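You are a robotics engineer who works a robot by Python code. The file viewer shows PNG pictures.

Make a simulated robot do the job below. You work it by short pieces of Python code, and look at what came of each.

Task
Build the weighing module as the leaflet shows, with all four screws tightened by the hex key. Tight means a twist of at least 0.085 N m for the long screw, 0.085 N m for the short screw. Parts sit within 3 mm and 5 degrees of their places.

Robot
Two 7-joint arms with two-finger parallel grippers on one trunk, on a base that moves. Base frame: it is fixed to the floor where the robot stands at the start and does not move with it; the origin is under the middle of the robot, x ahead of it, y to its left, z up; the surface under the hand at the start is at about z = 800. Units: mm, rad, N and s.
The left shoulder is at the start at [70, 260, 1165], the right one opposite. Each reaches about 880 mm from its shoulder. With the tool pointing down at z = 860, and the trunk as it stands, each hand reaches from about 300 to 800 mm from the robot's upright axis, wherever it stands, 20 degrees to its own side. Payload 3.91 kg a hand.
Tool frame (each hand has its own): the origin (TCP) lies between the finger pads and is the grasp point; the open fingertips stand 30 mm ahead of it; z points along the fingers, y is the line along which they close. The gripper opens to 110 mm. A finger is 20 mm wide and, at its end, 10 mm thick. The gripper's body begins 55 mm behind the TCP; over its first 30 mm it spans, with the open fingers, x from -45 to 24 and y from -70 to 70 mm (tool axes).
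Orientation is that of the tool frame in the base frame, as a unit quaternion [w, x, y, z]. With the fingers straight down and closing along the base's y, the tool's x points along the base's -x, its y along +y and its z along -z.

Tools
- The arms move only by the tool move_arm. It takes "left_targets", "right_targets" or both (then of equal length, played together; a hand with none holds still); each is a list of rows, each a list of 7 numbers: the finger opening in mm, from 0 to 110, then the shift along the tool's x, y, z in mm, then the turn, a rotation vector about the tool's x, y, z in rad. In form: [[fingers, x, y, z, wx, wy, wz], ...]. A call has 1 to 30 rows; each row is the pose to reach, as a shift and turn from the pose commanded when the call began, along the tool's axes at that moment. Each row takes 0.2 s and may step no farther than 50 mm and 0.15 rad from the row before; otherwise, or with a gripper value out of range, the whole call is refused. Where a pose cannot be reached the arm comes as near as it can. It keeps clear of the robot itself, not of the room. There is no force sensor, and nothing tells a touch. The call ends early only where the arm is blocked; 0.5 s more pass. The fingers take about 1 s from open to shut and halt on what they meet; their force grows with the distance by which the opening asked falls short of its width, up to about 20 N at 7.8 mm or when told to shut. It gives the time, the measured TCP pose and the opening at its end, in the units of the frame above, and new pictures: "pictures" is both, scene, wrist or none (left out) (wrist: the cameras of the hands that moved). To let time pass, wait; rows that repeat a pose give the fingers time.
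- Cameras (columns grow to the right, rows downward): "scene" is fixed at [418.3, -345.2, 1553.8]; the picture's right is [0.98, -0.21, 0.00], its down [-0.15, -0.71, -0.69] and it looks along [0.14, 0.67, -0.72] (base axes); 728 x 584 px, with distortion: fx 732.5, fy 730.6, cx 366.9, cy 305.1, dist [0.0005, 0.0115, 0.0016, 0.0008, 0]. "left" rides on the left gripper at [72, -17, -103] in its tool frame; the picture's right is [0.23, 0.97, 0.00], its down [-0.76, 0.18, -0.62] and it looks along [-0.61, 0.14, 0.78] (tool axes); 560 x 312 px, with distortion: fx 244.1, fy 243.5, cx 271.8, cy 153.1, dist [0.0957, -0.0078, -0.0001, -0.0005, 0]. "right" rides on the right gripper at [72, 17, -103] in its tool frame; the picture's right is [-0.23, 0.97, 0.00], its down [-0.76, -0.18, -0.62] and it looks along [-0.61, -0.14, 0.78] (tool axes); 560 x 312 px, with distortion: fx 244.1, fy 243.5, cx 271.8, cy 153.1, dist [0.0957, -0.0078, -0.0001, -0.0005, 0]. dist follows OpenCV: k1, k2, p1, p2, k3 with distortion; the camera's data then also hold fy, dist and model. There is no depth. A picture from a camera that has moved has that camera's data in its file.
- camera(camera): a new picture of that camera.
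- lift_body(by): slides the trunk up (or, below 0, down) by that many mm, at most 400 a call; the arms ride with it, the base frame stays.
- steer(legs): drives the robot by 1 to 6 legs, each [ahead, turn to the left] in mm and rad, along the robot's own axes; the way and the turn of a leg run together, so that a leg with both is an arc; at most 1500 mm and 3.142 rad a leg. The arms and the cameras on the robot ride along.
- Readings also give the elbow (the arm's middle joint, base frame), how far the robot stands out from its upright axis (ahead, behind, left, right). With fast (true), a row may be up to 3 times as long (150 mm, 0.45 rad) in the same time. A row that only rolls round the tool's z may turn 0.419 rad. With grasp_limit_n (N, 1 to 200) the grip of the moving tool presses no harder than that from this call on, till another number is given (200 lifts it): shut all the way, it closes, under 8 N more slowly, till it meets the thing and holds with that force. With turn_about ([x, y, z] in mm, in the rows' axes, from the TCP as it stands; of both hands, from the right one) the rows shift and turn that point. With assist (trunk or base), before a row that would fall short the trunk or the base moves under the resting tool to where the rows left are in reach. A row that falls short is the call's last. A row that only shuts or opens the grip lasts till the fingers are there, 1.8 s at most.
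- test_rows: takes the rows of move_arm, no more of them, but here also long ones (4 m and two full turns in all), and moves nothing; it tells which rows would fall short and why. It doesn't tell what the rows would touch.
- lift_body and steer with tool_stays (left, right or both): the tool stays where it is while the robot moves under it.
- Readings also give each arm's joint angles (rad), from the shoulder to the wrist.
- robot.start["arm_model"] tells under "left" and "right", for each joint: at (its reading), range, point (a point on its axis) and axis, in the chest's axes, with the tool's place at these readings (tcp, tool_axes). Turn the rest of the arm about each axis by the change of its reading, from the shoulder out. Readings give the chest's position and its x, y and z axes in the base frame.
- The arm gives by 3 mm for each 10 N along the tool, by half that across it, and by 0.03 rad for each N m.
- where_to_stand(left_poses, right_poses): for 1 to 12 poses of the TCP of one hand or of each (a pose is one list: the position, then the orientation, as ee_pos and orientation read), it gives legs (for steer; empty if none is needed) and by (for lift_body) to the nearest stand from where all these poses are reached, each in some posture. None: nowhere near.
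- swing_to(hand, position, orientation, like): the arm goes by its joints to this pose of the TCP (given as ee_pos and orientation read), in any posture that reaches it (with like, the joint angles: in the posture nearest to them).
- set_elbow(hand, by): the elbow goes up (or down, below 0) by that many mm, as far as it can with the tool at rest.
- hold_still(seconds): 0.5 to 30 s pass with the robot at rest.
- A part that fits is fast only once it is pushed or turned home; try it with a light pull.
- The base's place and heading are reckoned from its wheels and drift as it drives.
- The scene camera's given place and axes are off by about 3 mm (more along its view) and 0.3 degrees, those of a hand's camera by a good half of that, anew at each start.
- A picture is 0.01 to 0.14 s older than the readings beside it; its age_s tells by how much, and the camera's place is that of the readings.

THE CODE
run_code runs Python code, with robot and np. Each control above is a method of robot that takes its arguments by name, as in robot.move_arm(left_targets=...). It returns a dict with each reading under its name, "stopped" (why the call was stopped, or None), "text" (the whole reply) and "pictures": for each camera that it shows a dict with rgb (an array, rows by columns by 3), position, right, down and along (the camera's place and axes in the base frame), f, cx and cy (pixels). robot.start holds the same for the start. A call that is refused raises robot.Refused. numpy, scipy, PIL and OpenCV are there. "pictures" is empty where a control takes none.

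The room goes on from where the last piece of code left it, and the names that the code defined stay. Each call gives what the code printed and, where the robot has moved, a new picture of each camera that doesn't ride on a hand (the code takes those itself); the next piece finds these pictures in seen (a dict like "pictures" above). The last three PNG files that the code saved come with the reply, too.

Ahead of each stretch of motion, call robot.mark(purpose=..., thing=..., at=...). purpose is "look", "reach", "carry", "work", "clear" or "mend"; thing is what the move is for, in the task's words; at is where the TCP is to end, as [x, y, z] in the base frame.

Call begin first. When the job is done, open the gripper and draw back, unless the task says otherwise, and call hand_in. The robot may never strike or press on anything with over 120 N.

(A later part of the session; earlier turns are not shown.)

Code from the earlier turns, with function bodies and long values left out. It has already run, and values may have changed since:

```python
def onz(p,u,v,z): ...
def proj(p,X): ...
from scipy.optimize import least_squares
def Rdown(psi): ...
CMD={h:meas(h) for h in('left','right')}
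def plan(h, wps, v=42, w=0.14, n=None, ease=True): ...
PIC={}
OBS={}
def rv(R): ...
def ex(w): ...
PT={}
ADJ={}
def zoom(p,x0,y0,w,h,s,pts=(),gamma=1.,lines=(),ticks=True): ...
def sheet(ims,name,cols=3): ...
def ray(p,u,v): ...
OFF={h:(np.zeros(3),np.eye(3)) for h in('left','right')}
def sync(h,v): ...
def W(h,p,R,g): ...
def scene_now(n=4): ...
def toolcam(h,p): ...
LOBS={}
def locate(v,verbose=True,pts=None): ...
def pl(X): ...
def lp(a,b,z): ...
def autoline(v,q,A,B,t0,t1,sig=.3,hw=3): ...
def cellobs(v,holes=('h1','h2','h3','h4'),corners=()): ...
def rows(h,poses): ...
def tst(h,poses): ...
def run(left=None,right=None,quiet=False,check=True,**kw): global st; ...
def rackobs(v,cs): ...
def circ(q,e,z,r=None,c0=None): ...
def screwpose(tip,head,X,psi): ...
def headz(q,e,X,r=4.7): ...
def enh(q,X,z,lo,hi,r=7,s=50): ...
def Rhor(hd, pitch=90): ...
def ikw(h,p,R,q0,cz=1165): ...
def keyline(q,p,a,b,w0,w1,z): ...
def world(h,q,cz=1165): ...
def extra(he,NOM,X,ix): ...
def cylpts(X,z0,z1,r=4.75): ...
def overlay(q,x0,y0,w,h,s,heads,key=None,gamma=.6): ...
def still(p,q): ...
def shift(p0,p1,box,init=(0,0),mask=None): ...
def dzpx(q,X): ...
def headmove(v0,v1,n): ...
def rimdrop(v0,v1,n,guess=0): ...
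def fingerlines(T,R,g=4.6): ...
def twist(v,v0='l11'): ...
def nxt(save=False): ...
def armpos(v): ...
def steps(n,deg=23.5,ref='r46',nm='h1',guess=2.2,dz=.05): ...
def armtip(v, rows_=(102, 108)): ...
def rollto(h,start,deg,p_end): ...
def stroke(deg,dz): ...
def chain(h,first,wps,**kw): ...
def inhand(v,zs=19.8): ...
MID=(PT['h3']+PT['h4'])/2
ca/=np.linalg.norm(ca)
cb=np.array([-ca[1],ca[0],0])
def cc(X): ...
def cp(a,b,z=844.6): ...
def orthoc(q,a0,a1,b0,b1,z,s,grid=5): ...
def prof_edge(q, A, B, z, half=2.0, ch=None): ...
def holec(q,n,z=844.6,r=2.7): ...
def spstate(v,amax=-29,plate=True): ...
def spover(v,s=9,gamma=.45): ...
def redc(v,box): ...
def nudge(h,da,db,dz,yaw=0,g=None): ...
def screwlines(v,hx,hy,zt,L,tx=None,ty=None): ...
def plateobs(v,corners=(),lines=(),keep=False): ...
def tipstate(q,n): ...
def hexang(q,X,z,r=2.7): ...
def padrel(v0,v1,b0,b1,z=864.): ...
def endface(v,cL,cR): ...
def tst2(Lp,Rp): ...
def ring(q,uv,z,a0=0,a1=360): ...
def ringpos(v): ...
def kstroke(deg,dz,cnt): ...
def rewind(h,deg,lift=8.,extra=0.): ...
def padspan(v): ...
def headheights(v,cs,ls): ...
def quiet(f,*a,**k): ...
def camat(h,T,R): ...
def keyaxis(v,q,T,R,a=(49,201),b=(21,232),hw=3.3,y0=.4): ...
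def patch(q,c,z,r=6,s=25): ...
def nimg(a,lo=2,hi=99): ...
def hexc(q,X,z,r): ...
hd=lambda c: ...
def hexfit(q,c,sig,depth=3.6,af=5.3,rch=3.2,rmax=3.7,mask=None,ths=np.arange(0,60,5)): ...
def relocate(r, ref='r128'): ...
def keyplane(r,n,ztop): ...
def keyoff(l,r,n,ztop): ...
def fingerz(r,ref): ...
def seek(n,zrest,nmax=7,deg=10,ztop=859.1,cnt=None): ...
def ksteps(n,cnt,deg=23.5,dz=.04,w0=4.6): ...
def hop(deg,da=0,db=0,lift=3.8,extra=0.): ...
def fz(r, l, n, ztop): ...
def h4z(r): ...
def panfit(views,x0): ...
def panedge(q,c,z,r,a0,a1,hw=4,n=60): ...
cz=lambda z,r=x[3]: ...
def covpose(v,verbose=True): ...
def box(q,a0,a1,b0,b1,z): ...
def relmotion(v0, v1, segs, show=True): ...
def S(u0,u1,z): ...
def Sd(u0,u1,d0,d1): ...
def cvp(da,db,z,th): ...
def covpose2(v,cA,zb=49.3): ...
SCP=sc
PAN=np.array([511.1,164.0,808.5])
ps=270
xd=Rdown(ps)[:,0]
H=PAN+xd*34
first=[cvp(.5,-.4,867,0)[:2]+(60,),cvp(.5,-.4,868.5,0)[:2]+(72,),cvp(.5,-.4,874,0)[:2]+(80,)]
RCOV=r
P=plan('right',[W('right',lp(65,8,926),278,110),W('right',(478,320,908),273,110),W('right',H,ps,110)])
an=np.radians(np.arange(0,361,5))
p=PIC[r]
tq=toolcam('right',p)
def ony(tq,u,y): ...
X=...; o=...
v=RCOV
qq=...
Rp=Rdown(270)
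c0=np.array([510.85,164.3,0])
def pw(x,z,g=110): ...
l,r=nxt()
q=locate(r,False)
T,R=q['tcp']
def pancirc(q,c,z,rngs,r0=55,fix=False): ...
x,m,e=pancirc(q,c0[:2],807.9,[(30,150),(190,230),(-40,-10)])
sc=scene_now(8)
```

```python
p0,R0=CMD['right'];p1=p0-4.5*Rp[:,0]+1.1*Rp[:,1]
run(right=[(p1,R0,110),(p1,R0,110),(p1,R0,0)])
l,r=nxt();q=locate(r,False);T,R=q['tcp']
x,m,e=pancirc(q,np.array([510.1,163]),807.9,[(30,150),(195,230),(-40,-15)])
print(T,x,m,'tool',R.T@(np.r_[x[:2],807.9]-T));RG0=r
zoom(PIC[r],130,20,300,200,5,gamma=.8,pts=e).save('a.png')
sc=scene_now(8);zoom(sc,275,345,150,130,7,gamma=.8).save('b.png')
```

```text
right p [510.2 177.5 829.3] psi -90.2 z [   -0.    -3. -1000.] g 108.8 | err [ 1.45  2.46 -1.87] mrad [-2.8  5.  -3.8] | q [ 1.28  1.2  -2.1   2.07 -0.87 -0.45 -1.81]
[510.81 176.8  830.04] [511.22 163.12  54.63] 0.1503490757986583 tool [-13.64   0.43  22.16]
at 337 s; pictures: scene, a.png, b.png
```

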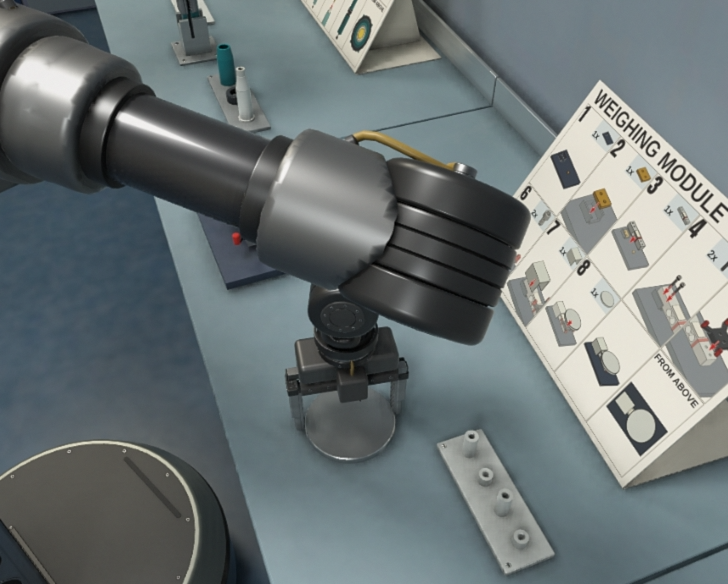

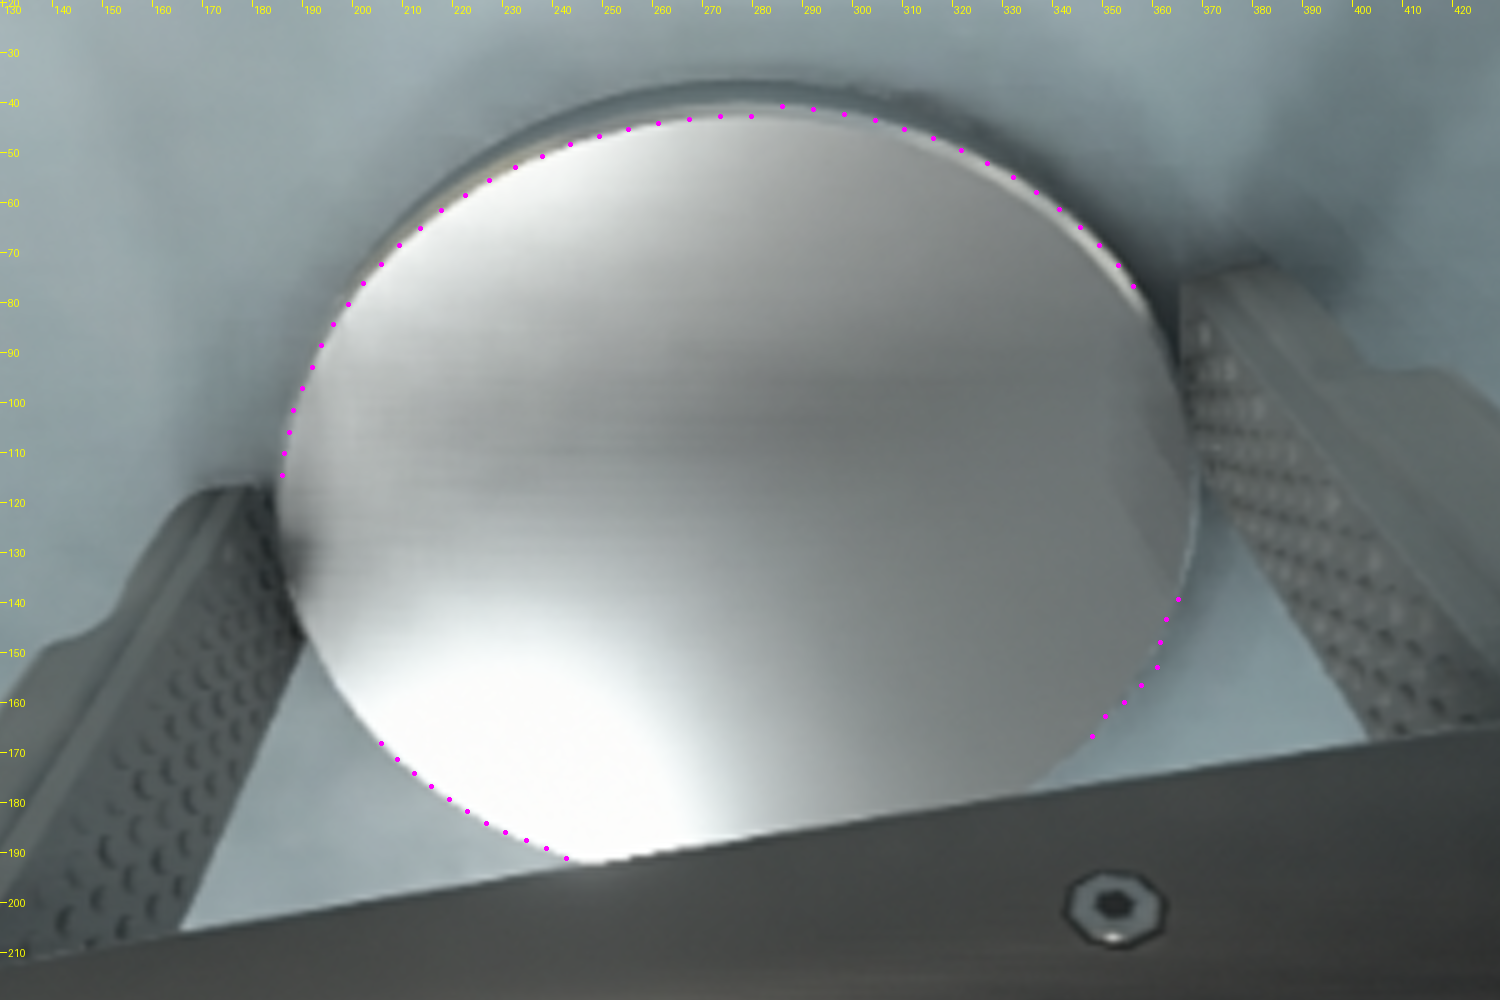

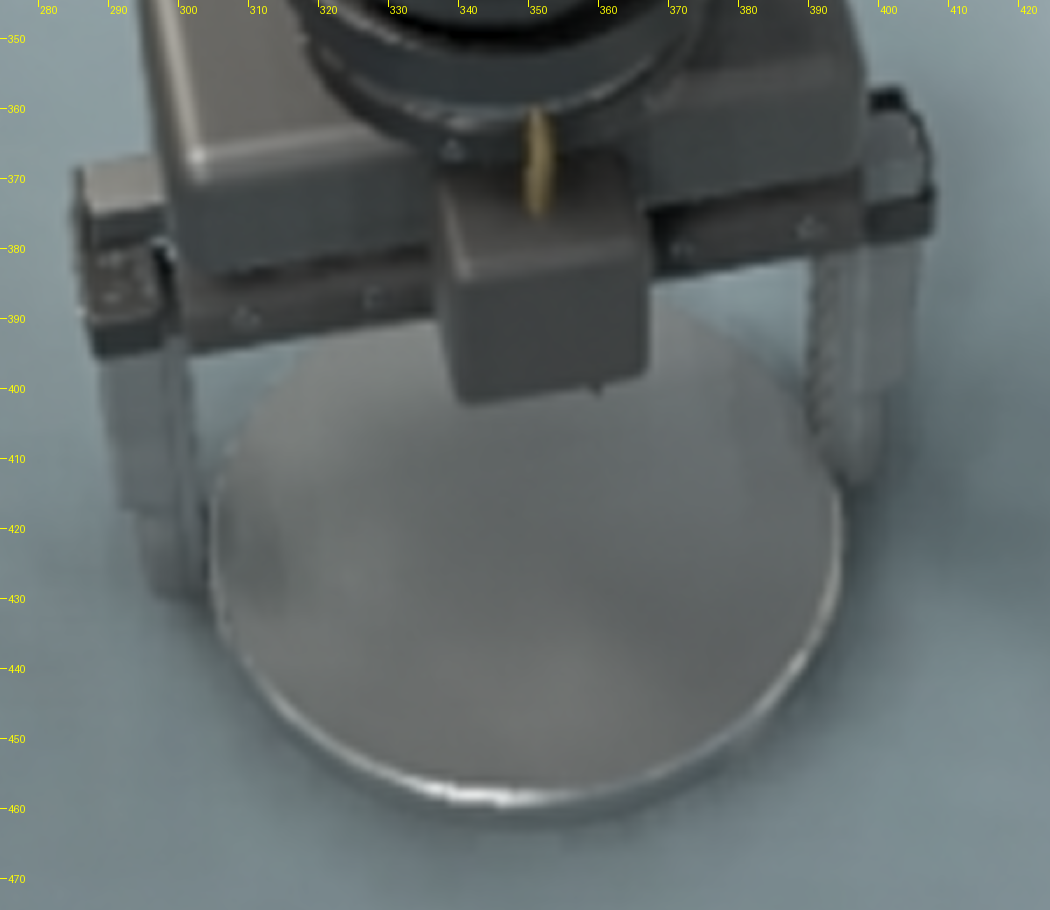

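```python
robot.mark(purpose='carry',thing='pan',at=[float(x) for x in cp(-13.6,0,895)])
p0,R0=CMD['right']
run(right=[(p0+[0,0,5],R0,0),(p0+[0,0,14],R0,0),(p0+[0,1,20],R0,0)])
l,r=nxt();q=locate(r,False);T,R=q['tcp']
ims=[zoom(PIC[k],160,20,240,190,4,gamma=.8) for k in(RG0,r)];sheet(ims,'a.png',2)
ims=[]
VW=[RCOV,'r149','l89']+[k for k in PIC if k[0]=='r' and k[1:].isdigit() and 84<=int(k[1:])<=112][::3]
print(VW)
for k in VW:
    qq=ADJ.get(k) or locate(k,False);u=proj(qq,cp(0,0,865))[0];print(k,u.round(),(qq['position']-cp(0,0,865)).round(),end='|')
```

```text
right p [510.3 177.3 850. ] psi -90.2 z [    1.    -1. -1000.] g 108.8 | err [ 1.55  1.26 -1.17] mrad [-1.4  3.5 -3.8] | q [ 1.33  1.23 -2.09  2.12 -0.94 -0.43 -1.77]
['r160', 'r149', 'l89', 'r84', 'r87', 'r90', 'r93', 'r96', 'r99', 'r102', 'r105', 'r108', 'r111']
r160 [294. 184.] [-10. 158. 154.]|r149 [ 60. 201.] [ 109. -204.  137.]|l89 [215. 202.] [-89. 363. 308.]|r84 [224. 195.] [ 99. -42. 123.]|r87 [ 58. 192.] [175. 137. 138.]|r90 [274. 114.] [  1.  75. 132.]|r93 [271. 132.] [  3.  74. 111.]|r96 [727. 830.] [ 219. -382.   89.]|r99 [258. 113.] [-76.  12. 137.]|r102 [271.  92.] [-16. -67. 151.]|r105 [424. 402.] [ 225. -609.   90.]|r108 [270. 123.] [ 21. -80. 134.]|r111 [280. 131.] [-25. -78. 126.]|
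at 338 s; pictures: scene, a.png
```

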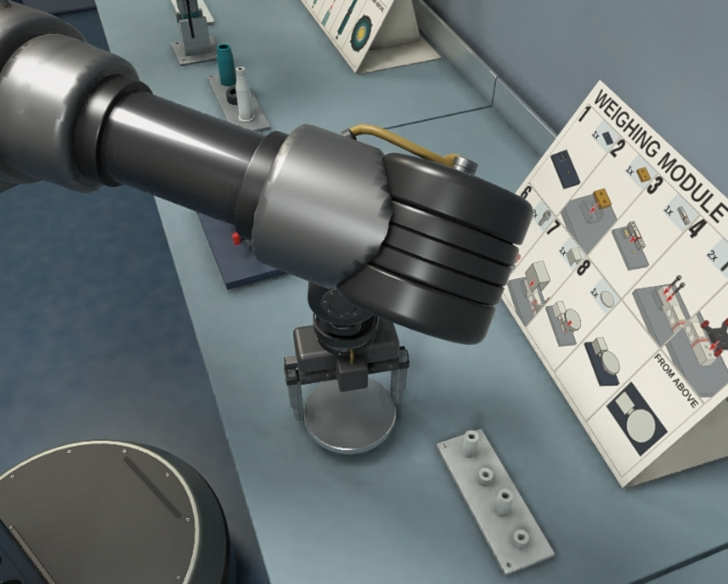

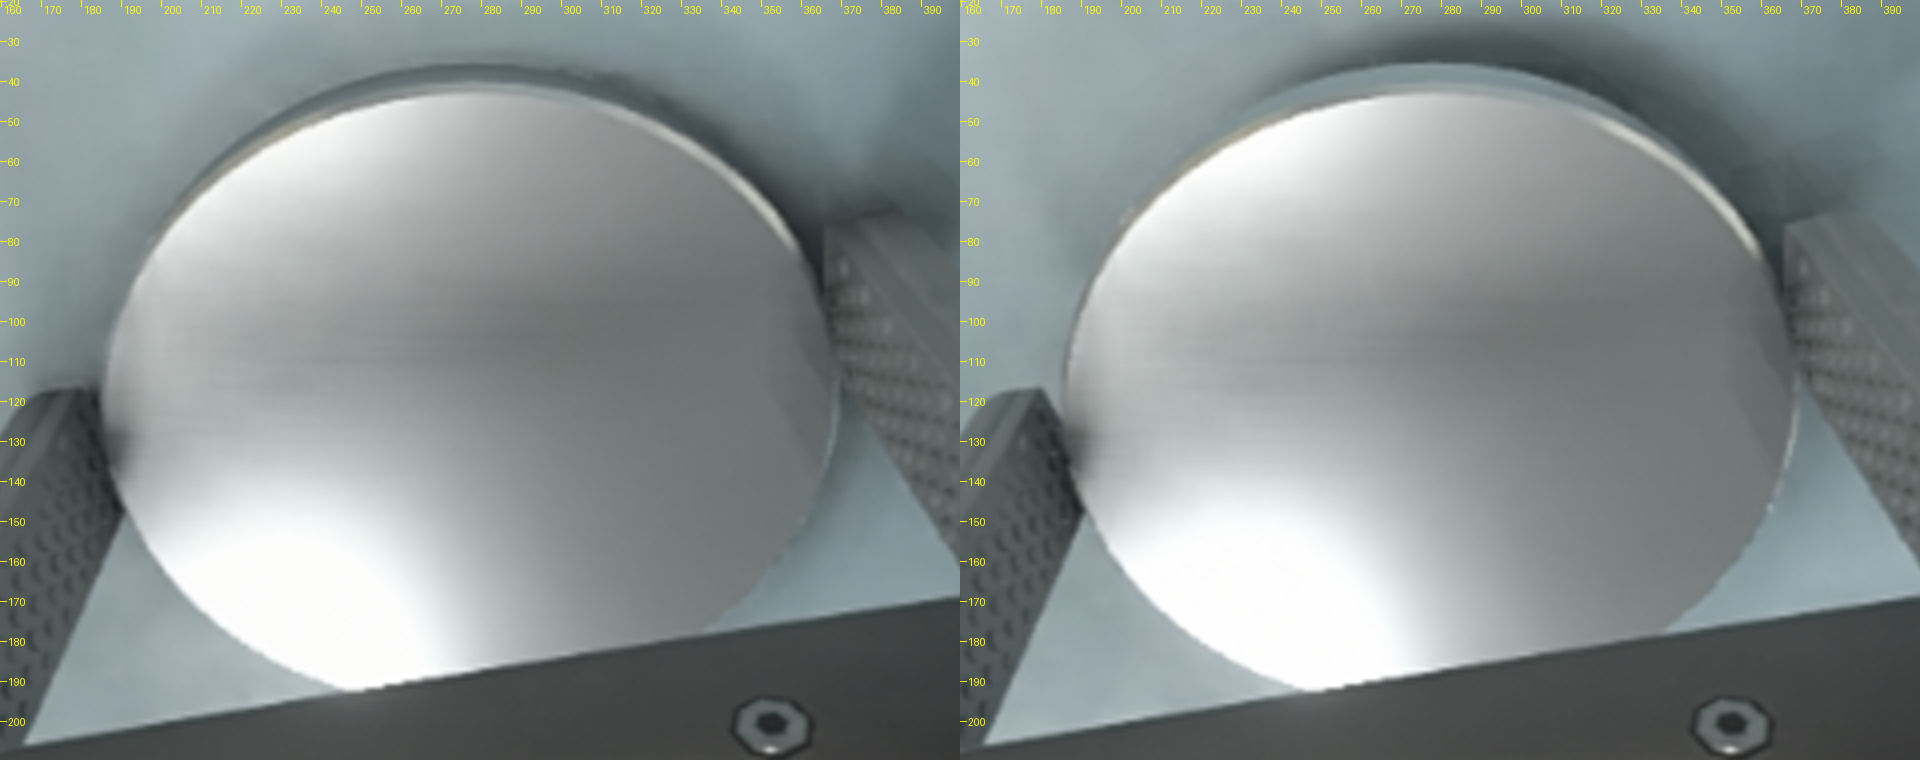

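```python
RG1=r
ims=[]
for k in['r93','r102','r111','r99']:
    qq=ADJ.get(k) or locate(k,False)
    pts=proj(qq,[cp(a,b,868) for a in(-36,36) for b in(-30,30)])
    ims.append(zoom(PIC[k],190,50,180,150,5,pts=pts,gamma=.8));print(k,k in OBS and list(OBS[k]),len(LOBS.get(k,[])))
sheet(ims,'a.png',2)
```

```text
r93 [] 3
r102 ['plA'] 4
r111 False 0
r99 ['plD', 'plC', 'plB'] 3
at 338 s; pictures: a.png
```

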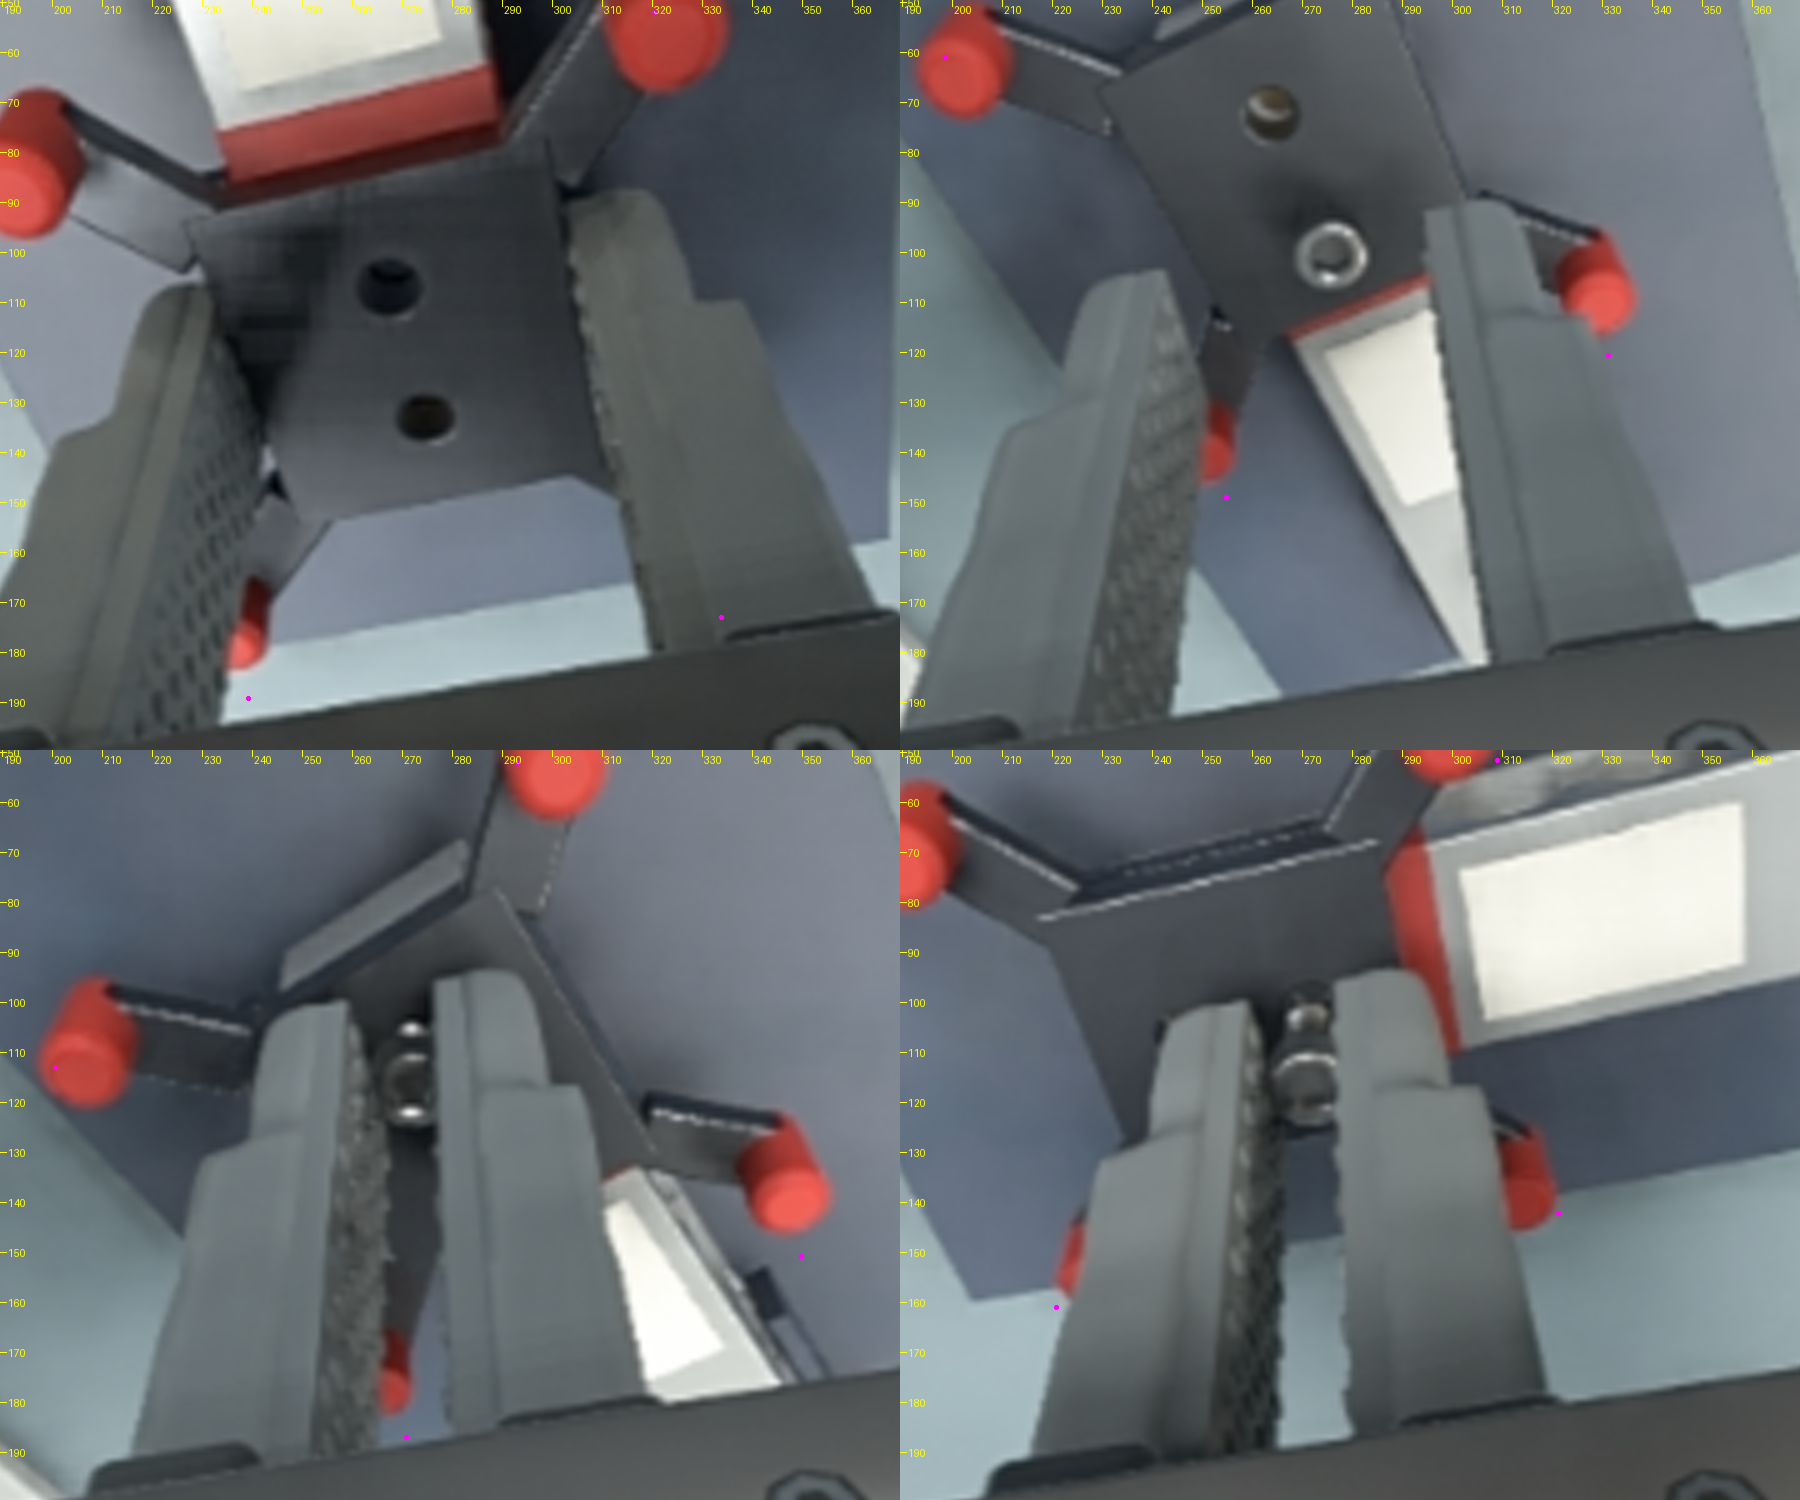

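```python
ADJ['scP']=SCP
ob_=[('r93',-1,-1,(194.3,89.3)),('r93',-1,1,(321.8,57.5)),('r93',1,-1,(237.3,178.5)),('r102',1,1,(202.3,65)),('r102',-1,-1,(329.8,110)),('r102',-1,1,(251.5,141.3)),
('r111',1,1,(206.7,113.3)),('r111',1,-1,(301,54.3)),('r111',-1,-1,(347,140)),('r111',-1,1,(267,177.7)),('r160',-1,-1,(249,160.6)),('r160',-1,1,(324.2,147.3)),
('scP',-1,-1,(224.7,208.7)),('scP',-1,1,(265.8,199.3)),('scP',1,-1,(235.8,235.2)),('scP',1,1,(278.2,224.8))]
def padX(x,i,j):
    c,s=np.cos(x[4]),np.sin(x[4]);return cp(x[0]+c*i*x[2]-s*j*x[3],x[1]+s*i*x[2]+c*j*x[3],x[5])
f=lambda x:np.concatenate([(proj(ADJ[v],padX(x,i,j))[0]-u)*(.4 if v=='r111' else 1) for v,i,j,u in ob_])
o=least_squares(f,[0,0,33,30,0,864],loss='soft_l1');PADX=o.x;print(o.x,o.x[4]*57.3,np.round(o.fun,1))
q=ADJ['r93'];print('pad dia',np.linalg.norm(onz(q,311.2,57,o.x[5])-onz(q,333.5,57,o.x[5])))
```

```text
[  0.38  -0.01  31.78  31.33   0.   861.54] 0.23210152802006467 [-0.5 -0.5  0.3 -0.3 -0.6 -0.1  0.6 -0.4 -0.1 -0.1 -0.2 -0.8 -0.2  0.3 -1.2 -0.4 -0.1 -0.4 -0.3  0.   0.9  1.5 -0.2  0.1 -0.1  0.1 -0.6 -0.6  0.8 -0.4  0.3 -1. ]
pad dia 10.002892514613281
at 338 s; pictures: none, as the robot has not moved
```

```python
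sync('right',RG1);OFF['right']=(np.array([2.0,1.8,-.8]),ex([0,.002,-.003]))
HP=cp(0.3-14.2,0.0,897.5)
P=plan('right',[W('right',(504,205,885),271,0),W('right',(470,350,912),275,0),W('right',cp(20,3,912),280,0),W('right',cp(-10,0,905),281,0),W('right',HP,281,0)],v=34)
for p,R,g in P: print(cc(p).round(),end=' ')
run(right=P)
l,r=nxt();q=locate(r,False)
pts=proj(q,[lp(31.7,-24.9,856.7),lp(31.5,24.7,856.7),PT['plC'],PT['plD']])
ls=[proj(q,[PT[a]+(PT[b]-PT[a])*t for t in np.linspace(0,1,20)]) for a,b in[('plA','plD'),('plB','plC'),('plC','plD')]]
zoom(PIC[r],130,0,300,210,5,gamma=.8,pts=pts,lines=ls).save('a.png')
sc=scene_now(8);zoom(sc,185,150,130,130,8,gamma=.8).save('b.png')
```

```text
off [ 1.98  1.29 -1.14] [-0.21  3.57 -4.41]
[331.  12. 867.] [310.  11. 887.] [283.  10. 896.] [252.   9. 904.] [219.   8. 909.] [186.   7. 912.] [154.   6. 913.] [122.   5. 913.] [ 90.   4. 913.] [ 59.   3. 913.] [ 28.   1. 913.] [ -5.  -2. 908.] [-13.  -2. 898.] right p [427.9 522.6 897.8] psi -79.0 z [   -3.    -0. -1000.] g 108.8 | err [ 2.37  2.47 -0.5 ] mrad [-0.3  4.8 -3.7] | q [ 1.46  0.23 -1.93  1.85 -1.23 -0.2  -1.13]
at 341 s; pictures: scene, a.png, b.png
```

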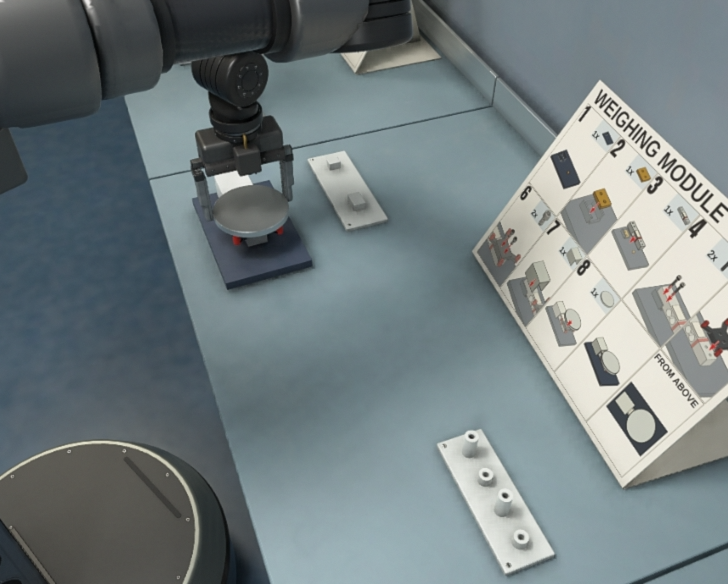

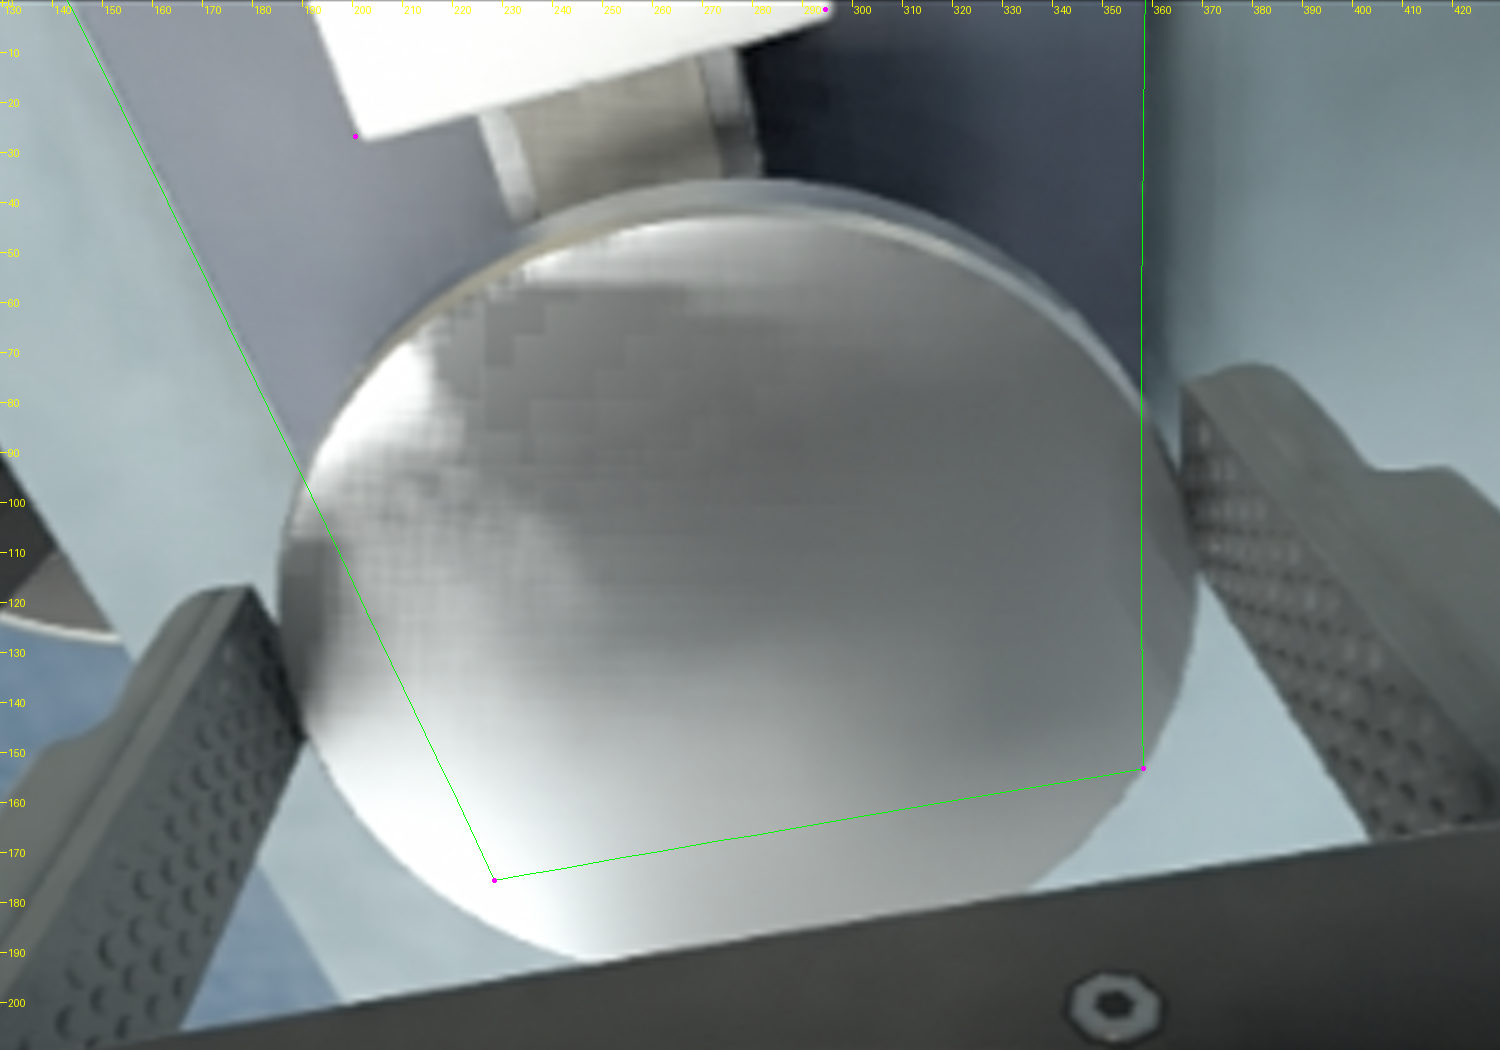

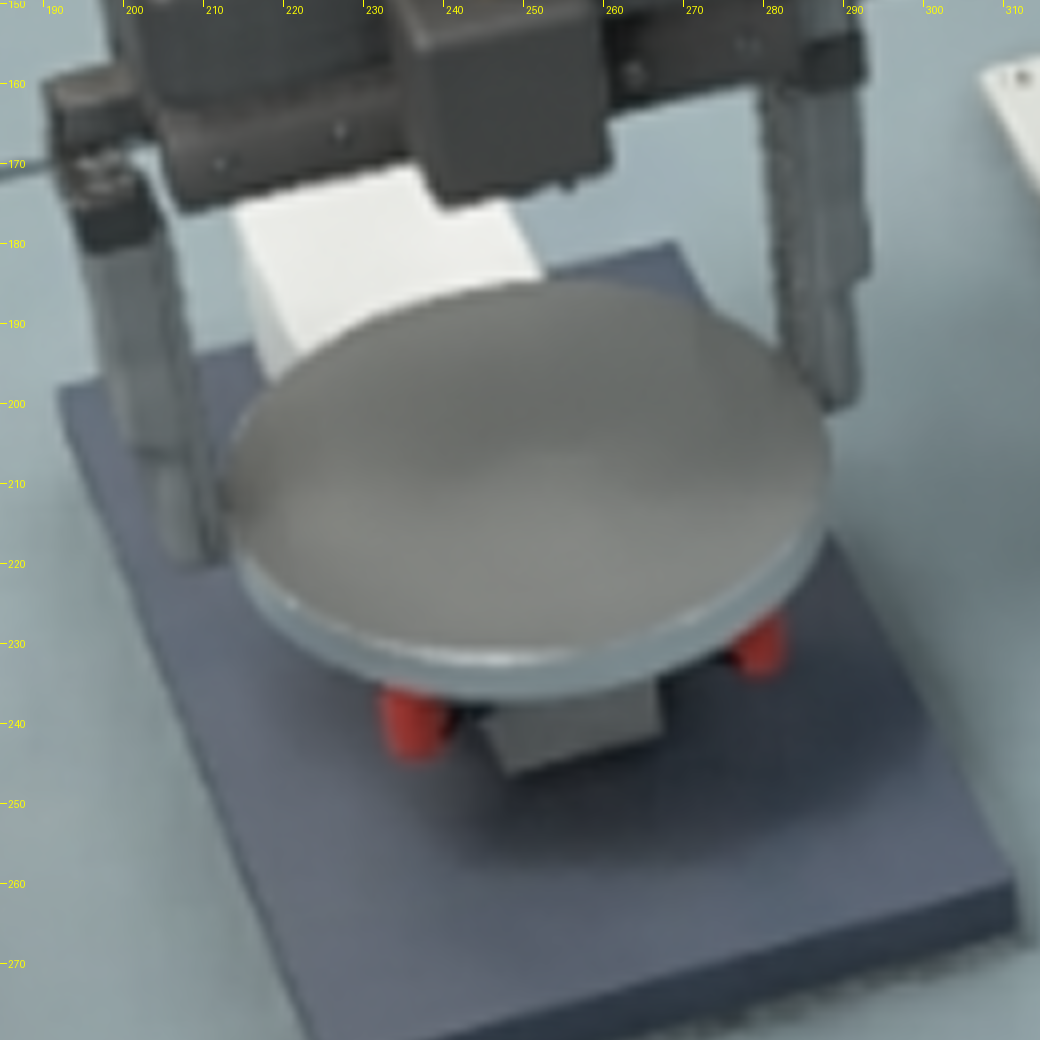

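```python
PT['vL']=lp(31.72,-24.78,856.7);PT['vR']=lp(31.42,24.58,856.7);PT['vL0']=lp(-29.6,-25.1,856.7);PT['vR0']=lp(-29.8,24.6,856.7)
def panloc(v,cL,lines=True):
    OBS[v]={'vL':(np.array(cL),.3)};LOBS[v]=[];q=locate(v,False)
    for it in range(2):
        LOBS[v]=[]
        for A,B,t0,t1,sg in[('vL','vR',.03,.8,.12),('vL','vL0',.01,.15,.2),('plA','plD',.35,.6,.25),('plB','plC',.45,.62,.3),('cL0','cL1',.265,.34,.3),('cR0','cR1',.265,.33,.3)]:
            try: autoline(v,q,A,B,t0,t1,sg,2.2)
            except Exception as ex_: print('skip',A,B)
        q=locate(v,it==1)
    return q
q=panloc(r,(202.3,27.8));T,R=q['tcp'];RH0=r
# pan in the tool frame
def panin(v,c=(-14.2,0.1),zt=23.0,zb=30.2):
    tq=toolcam('right',PIC[v]);out=[]
    for z,rg in((zb,[(-25,25)]),(zt,[(15,60),(-125,-100),(105,150)])):
        e=np.concatenate([panedge(tq,np.array(c),z,55,a0,a1,hw=1.5,n=int((a1-a0)/2.5)) for a0,a1 in rg]);X=np.array([onz(tq,*u,z)[:2] for u in e]);out.append((e,X))
    X=out[1][1];o=least_squares(lambda x:np.linalg.norm(X-x[:2],axis=1)-x[2],[c[0],c[1],55],loss='cauchy',f_scale=.15)
    print('upper',o.x,np.median(abs(o.fun)),'lower r',np.median(np.linalg.norm(out[0][1]-o.x[:2],axis=1)));return o.x,np.r_[out[0][0],out[1][0]]
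for v in(RG0,RG1,r): x,e=panin(v)
print('pan centre, cell coords',cc(T+R@np.r_[x[:2],30.5]),'axis',np.array([ca,cb])@R[:,2]*1e3)
ls=[proj(q,[PT[a]+(PT[b]-PT[a])*t for t in np.linspace(0,1,20)]) for a,b in[('plA','plD'),('plB','plC'),('vL','vR'),('vL','vL0'),('cL0','cL1'),('cR0','cR1')]]
zoom(PIC[r],140,0,250,200,6,gamma=.8,pts=e,lines=ls).save('a.png')
```

```text
r165 TCP [428.11 523.61 898.52] psi -79.01 zax [  -3.75   -0.78 -999.99] vs reading [0.21 1.01 0.72] res {'vL': (-0.25, 0.04), 'L0': (-0.0, 0.01), 'L1': (-0.11, 0.04), 'L2': (-0.01, -0.19), 'L3': (0.24, 0.58), 'L4': (-0.07, -0.15), 'L5': (0.54, -1.08)}
upper [-14.13   0.14  54.82] 0.244349352674611 lower r 54.39737024849323
upper [-14.02  -0.09  54.73] 0.10927483408838867 lower r 54.313503402125704
upper [-14.06   0.01  54.7 ] 0.09281444564023289 lower r 54.38683564654578
pan centre, cell coords [ -1.37   0.75 868.02] axis [ 0.04 -3.83]
at 341 s; pictures: a.png
```

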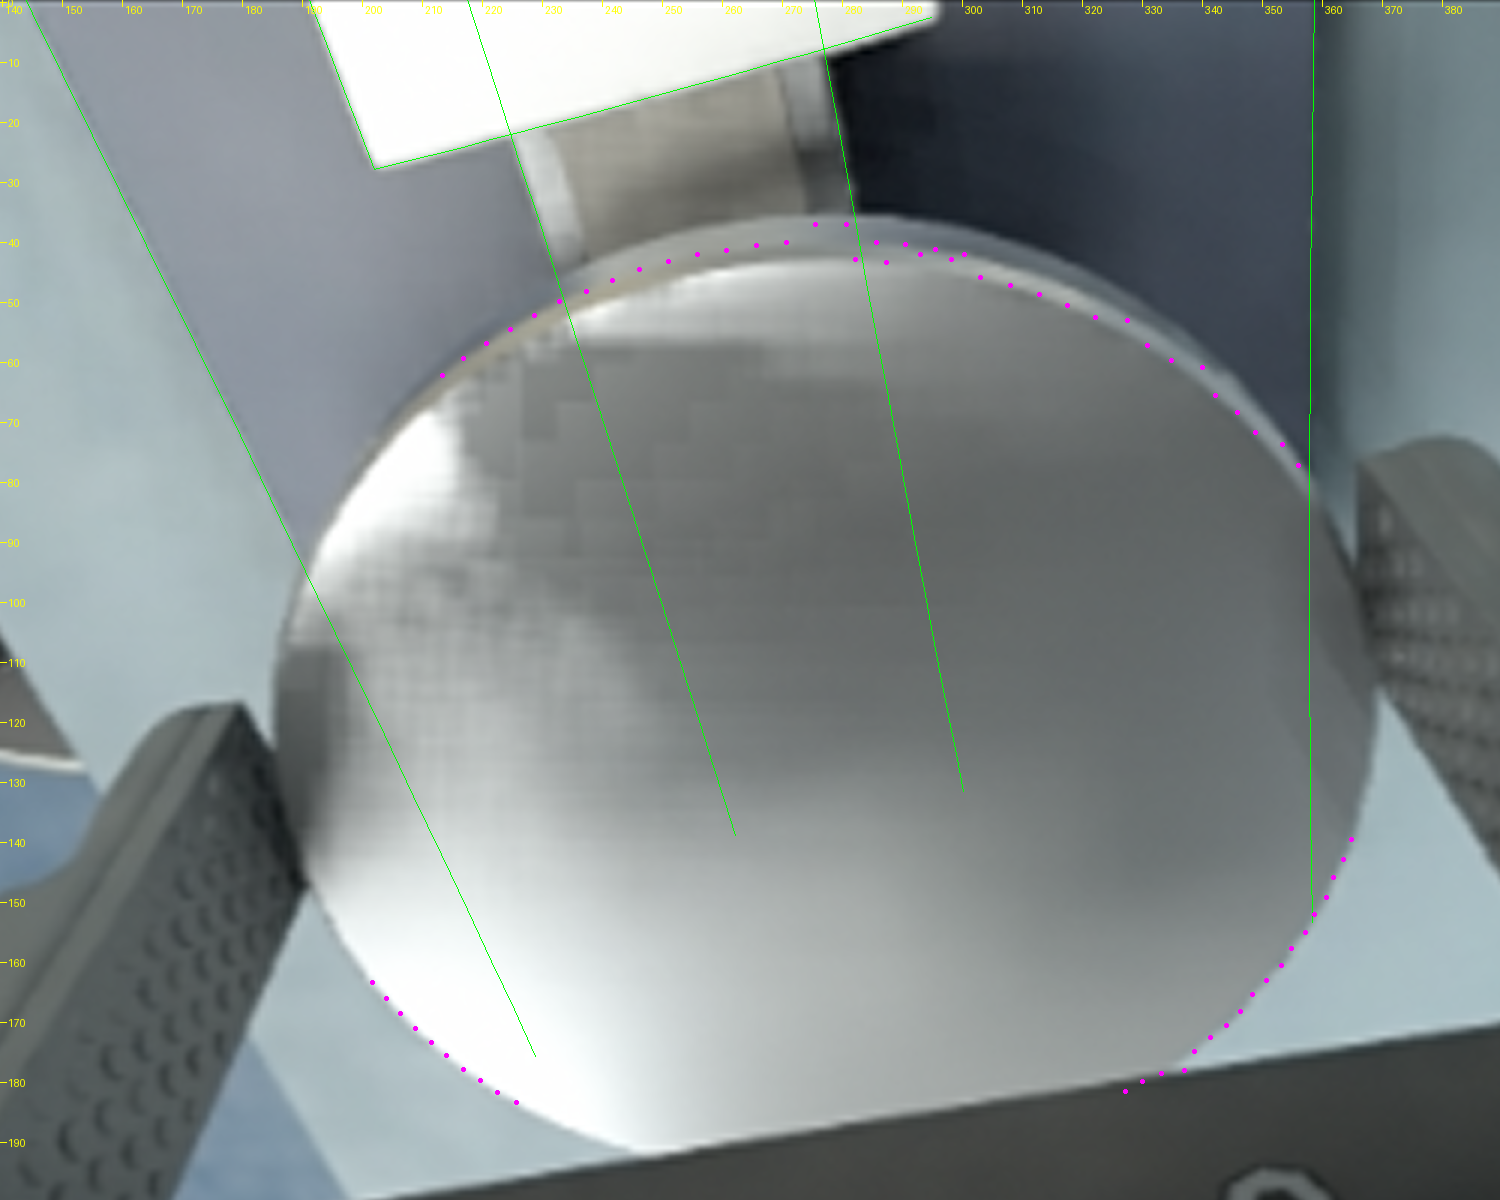

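```python
tq=toolcam('right',PIC[RH0])
def ce(v,x,z,r_,rg,hw=1.0):
    t_=toolcam('right',PIC[v]);return np.concatenate([panedge(t_,np.array(x),z,r_,a0,a1,hw=hw,n=int((a1-a0)/2)) for a0,a1 in rg])
x0=[-13.3,0.1]
E={'in':ce(RG1,x0,22,53.8,[(-50,-5)]),'in2':ce(RH0,x0,22,53.8,[(12,35)]),'out':ce(RG0,x0,23.1,54.9,[(0,50)]),'low':ce(RG1,x0,30,54.9,[(-12,25)]),
   'side':ce(RH0,x0,23.1,54.9,[(-122,-100),(100,125)],1.5),'side2':ce(RH0,x0,23.1,54.9,[(-75,-62)],1.5),'far':ce(RH0,x0,22.5,54.4,[(-150,-130),(135,148)],1.5)}
def rad(e,x,z): return np.linalg.norm(np.array([onz(tq,*u,z)[:2] for u in e])-x[:2],axis=1)
for r_ in(54.6,55,55.3):
    def f(x):
        zt,be=x[2],x[3]
        return np.r_[rad(E['in'],x,zt)-(r_-be),rad(E['in2'],x,zt)-(r_-be),rad(E['out'],x,zt+be)-r_,rad(E['side'],x,zt+be)-r_,rad(E['side2'],x,zt+be)-r_,np.minimum(rad(E['far'],x,zt+be)-r_,rad(E['far'],x,zt)-r_+be),rad(E['low'],x,x[4])-r_]
    o=least_squares(f,[-13.3,0,22,1.1,30],loss='cauchy',f_scale=.15);print(r_,o.x,np.median(abs(o.fun)),'near edge x',o.x[0]+r_)
zoom(PIC[RG1],175,25,205,175,7,gamma=.8,pts=np.concatenate(list(E.values()))).save('a.png')
```

```text
54.6 [-12.43   0.28  20.81   1.04  29.28] 0.03655897013143061 near edge x 42.16655039551057
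55 [-13.05   0.16  21.71   1.05  30.24] 0.03691367637450327 near edge x 41.94877701371527
55.3 [-13.51   0.07  22.39   1.06  30.96] 0.03718095282089706 near edge x 41.78544591192825
at 341 s; pictures: a.png
```

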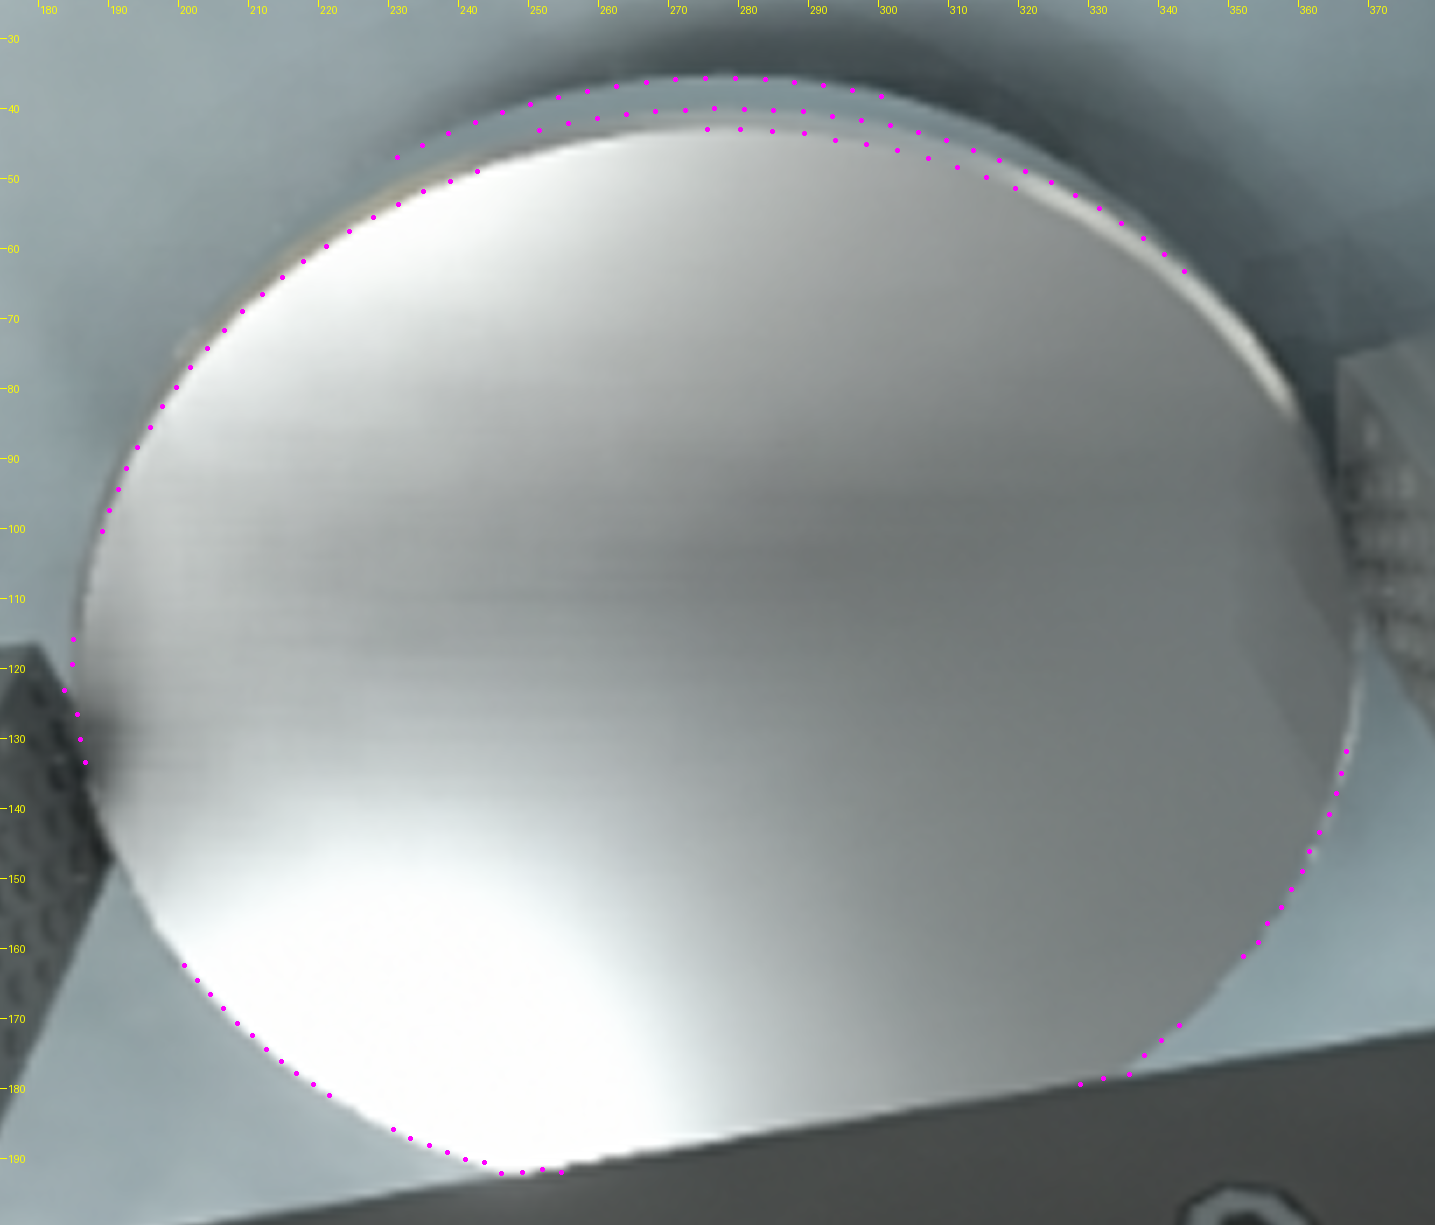

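```python
PC=np.array([-13.05,0.16,30.3])
sync('right',RH0)
def panpose(a,b,z,th,g=0):
    Rr=ex(cb*th)@Rdown(281);return W('right',cp(a,b,z)-Rr@PC,Rr,g)
# rear (-a) lower: rotation about b by -th lifts +a
print(ex(cb*-.026)@ca)
run(right=plan('right',[panpose(-0.7,0,863.6,-.026)],n=2))
l,r=nxt();q=locate(r,False);u=proj(q,PT['vL'])[0];print(u)
zoom(PIC[r],140,0,250,200,5,gamma=.8,pts=[u]).save('a.png')
```

```text
off [2.58 3.47 0.22] [-0.79  5.75 -3.09]
[ 0.19 -0.98  0.03]
right p [425.8 522.9 893. ] psi -78.9 z [    5.   -25. -1000.] g 108.8 | err [ 1.1   3.84 -0.33] mrad [-0.4  5.6 -0.9] | q [ 1.46  0.21 -1.94  1.83 -1.24 -0.2  -1.13]
[201.6   27.49]
at 342 s; pictures: scene, a.png
```

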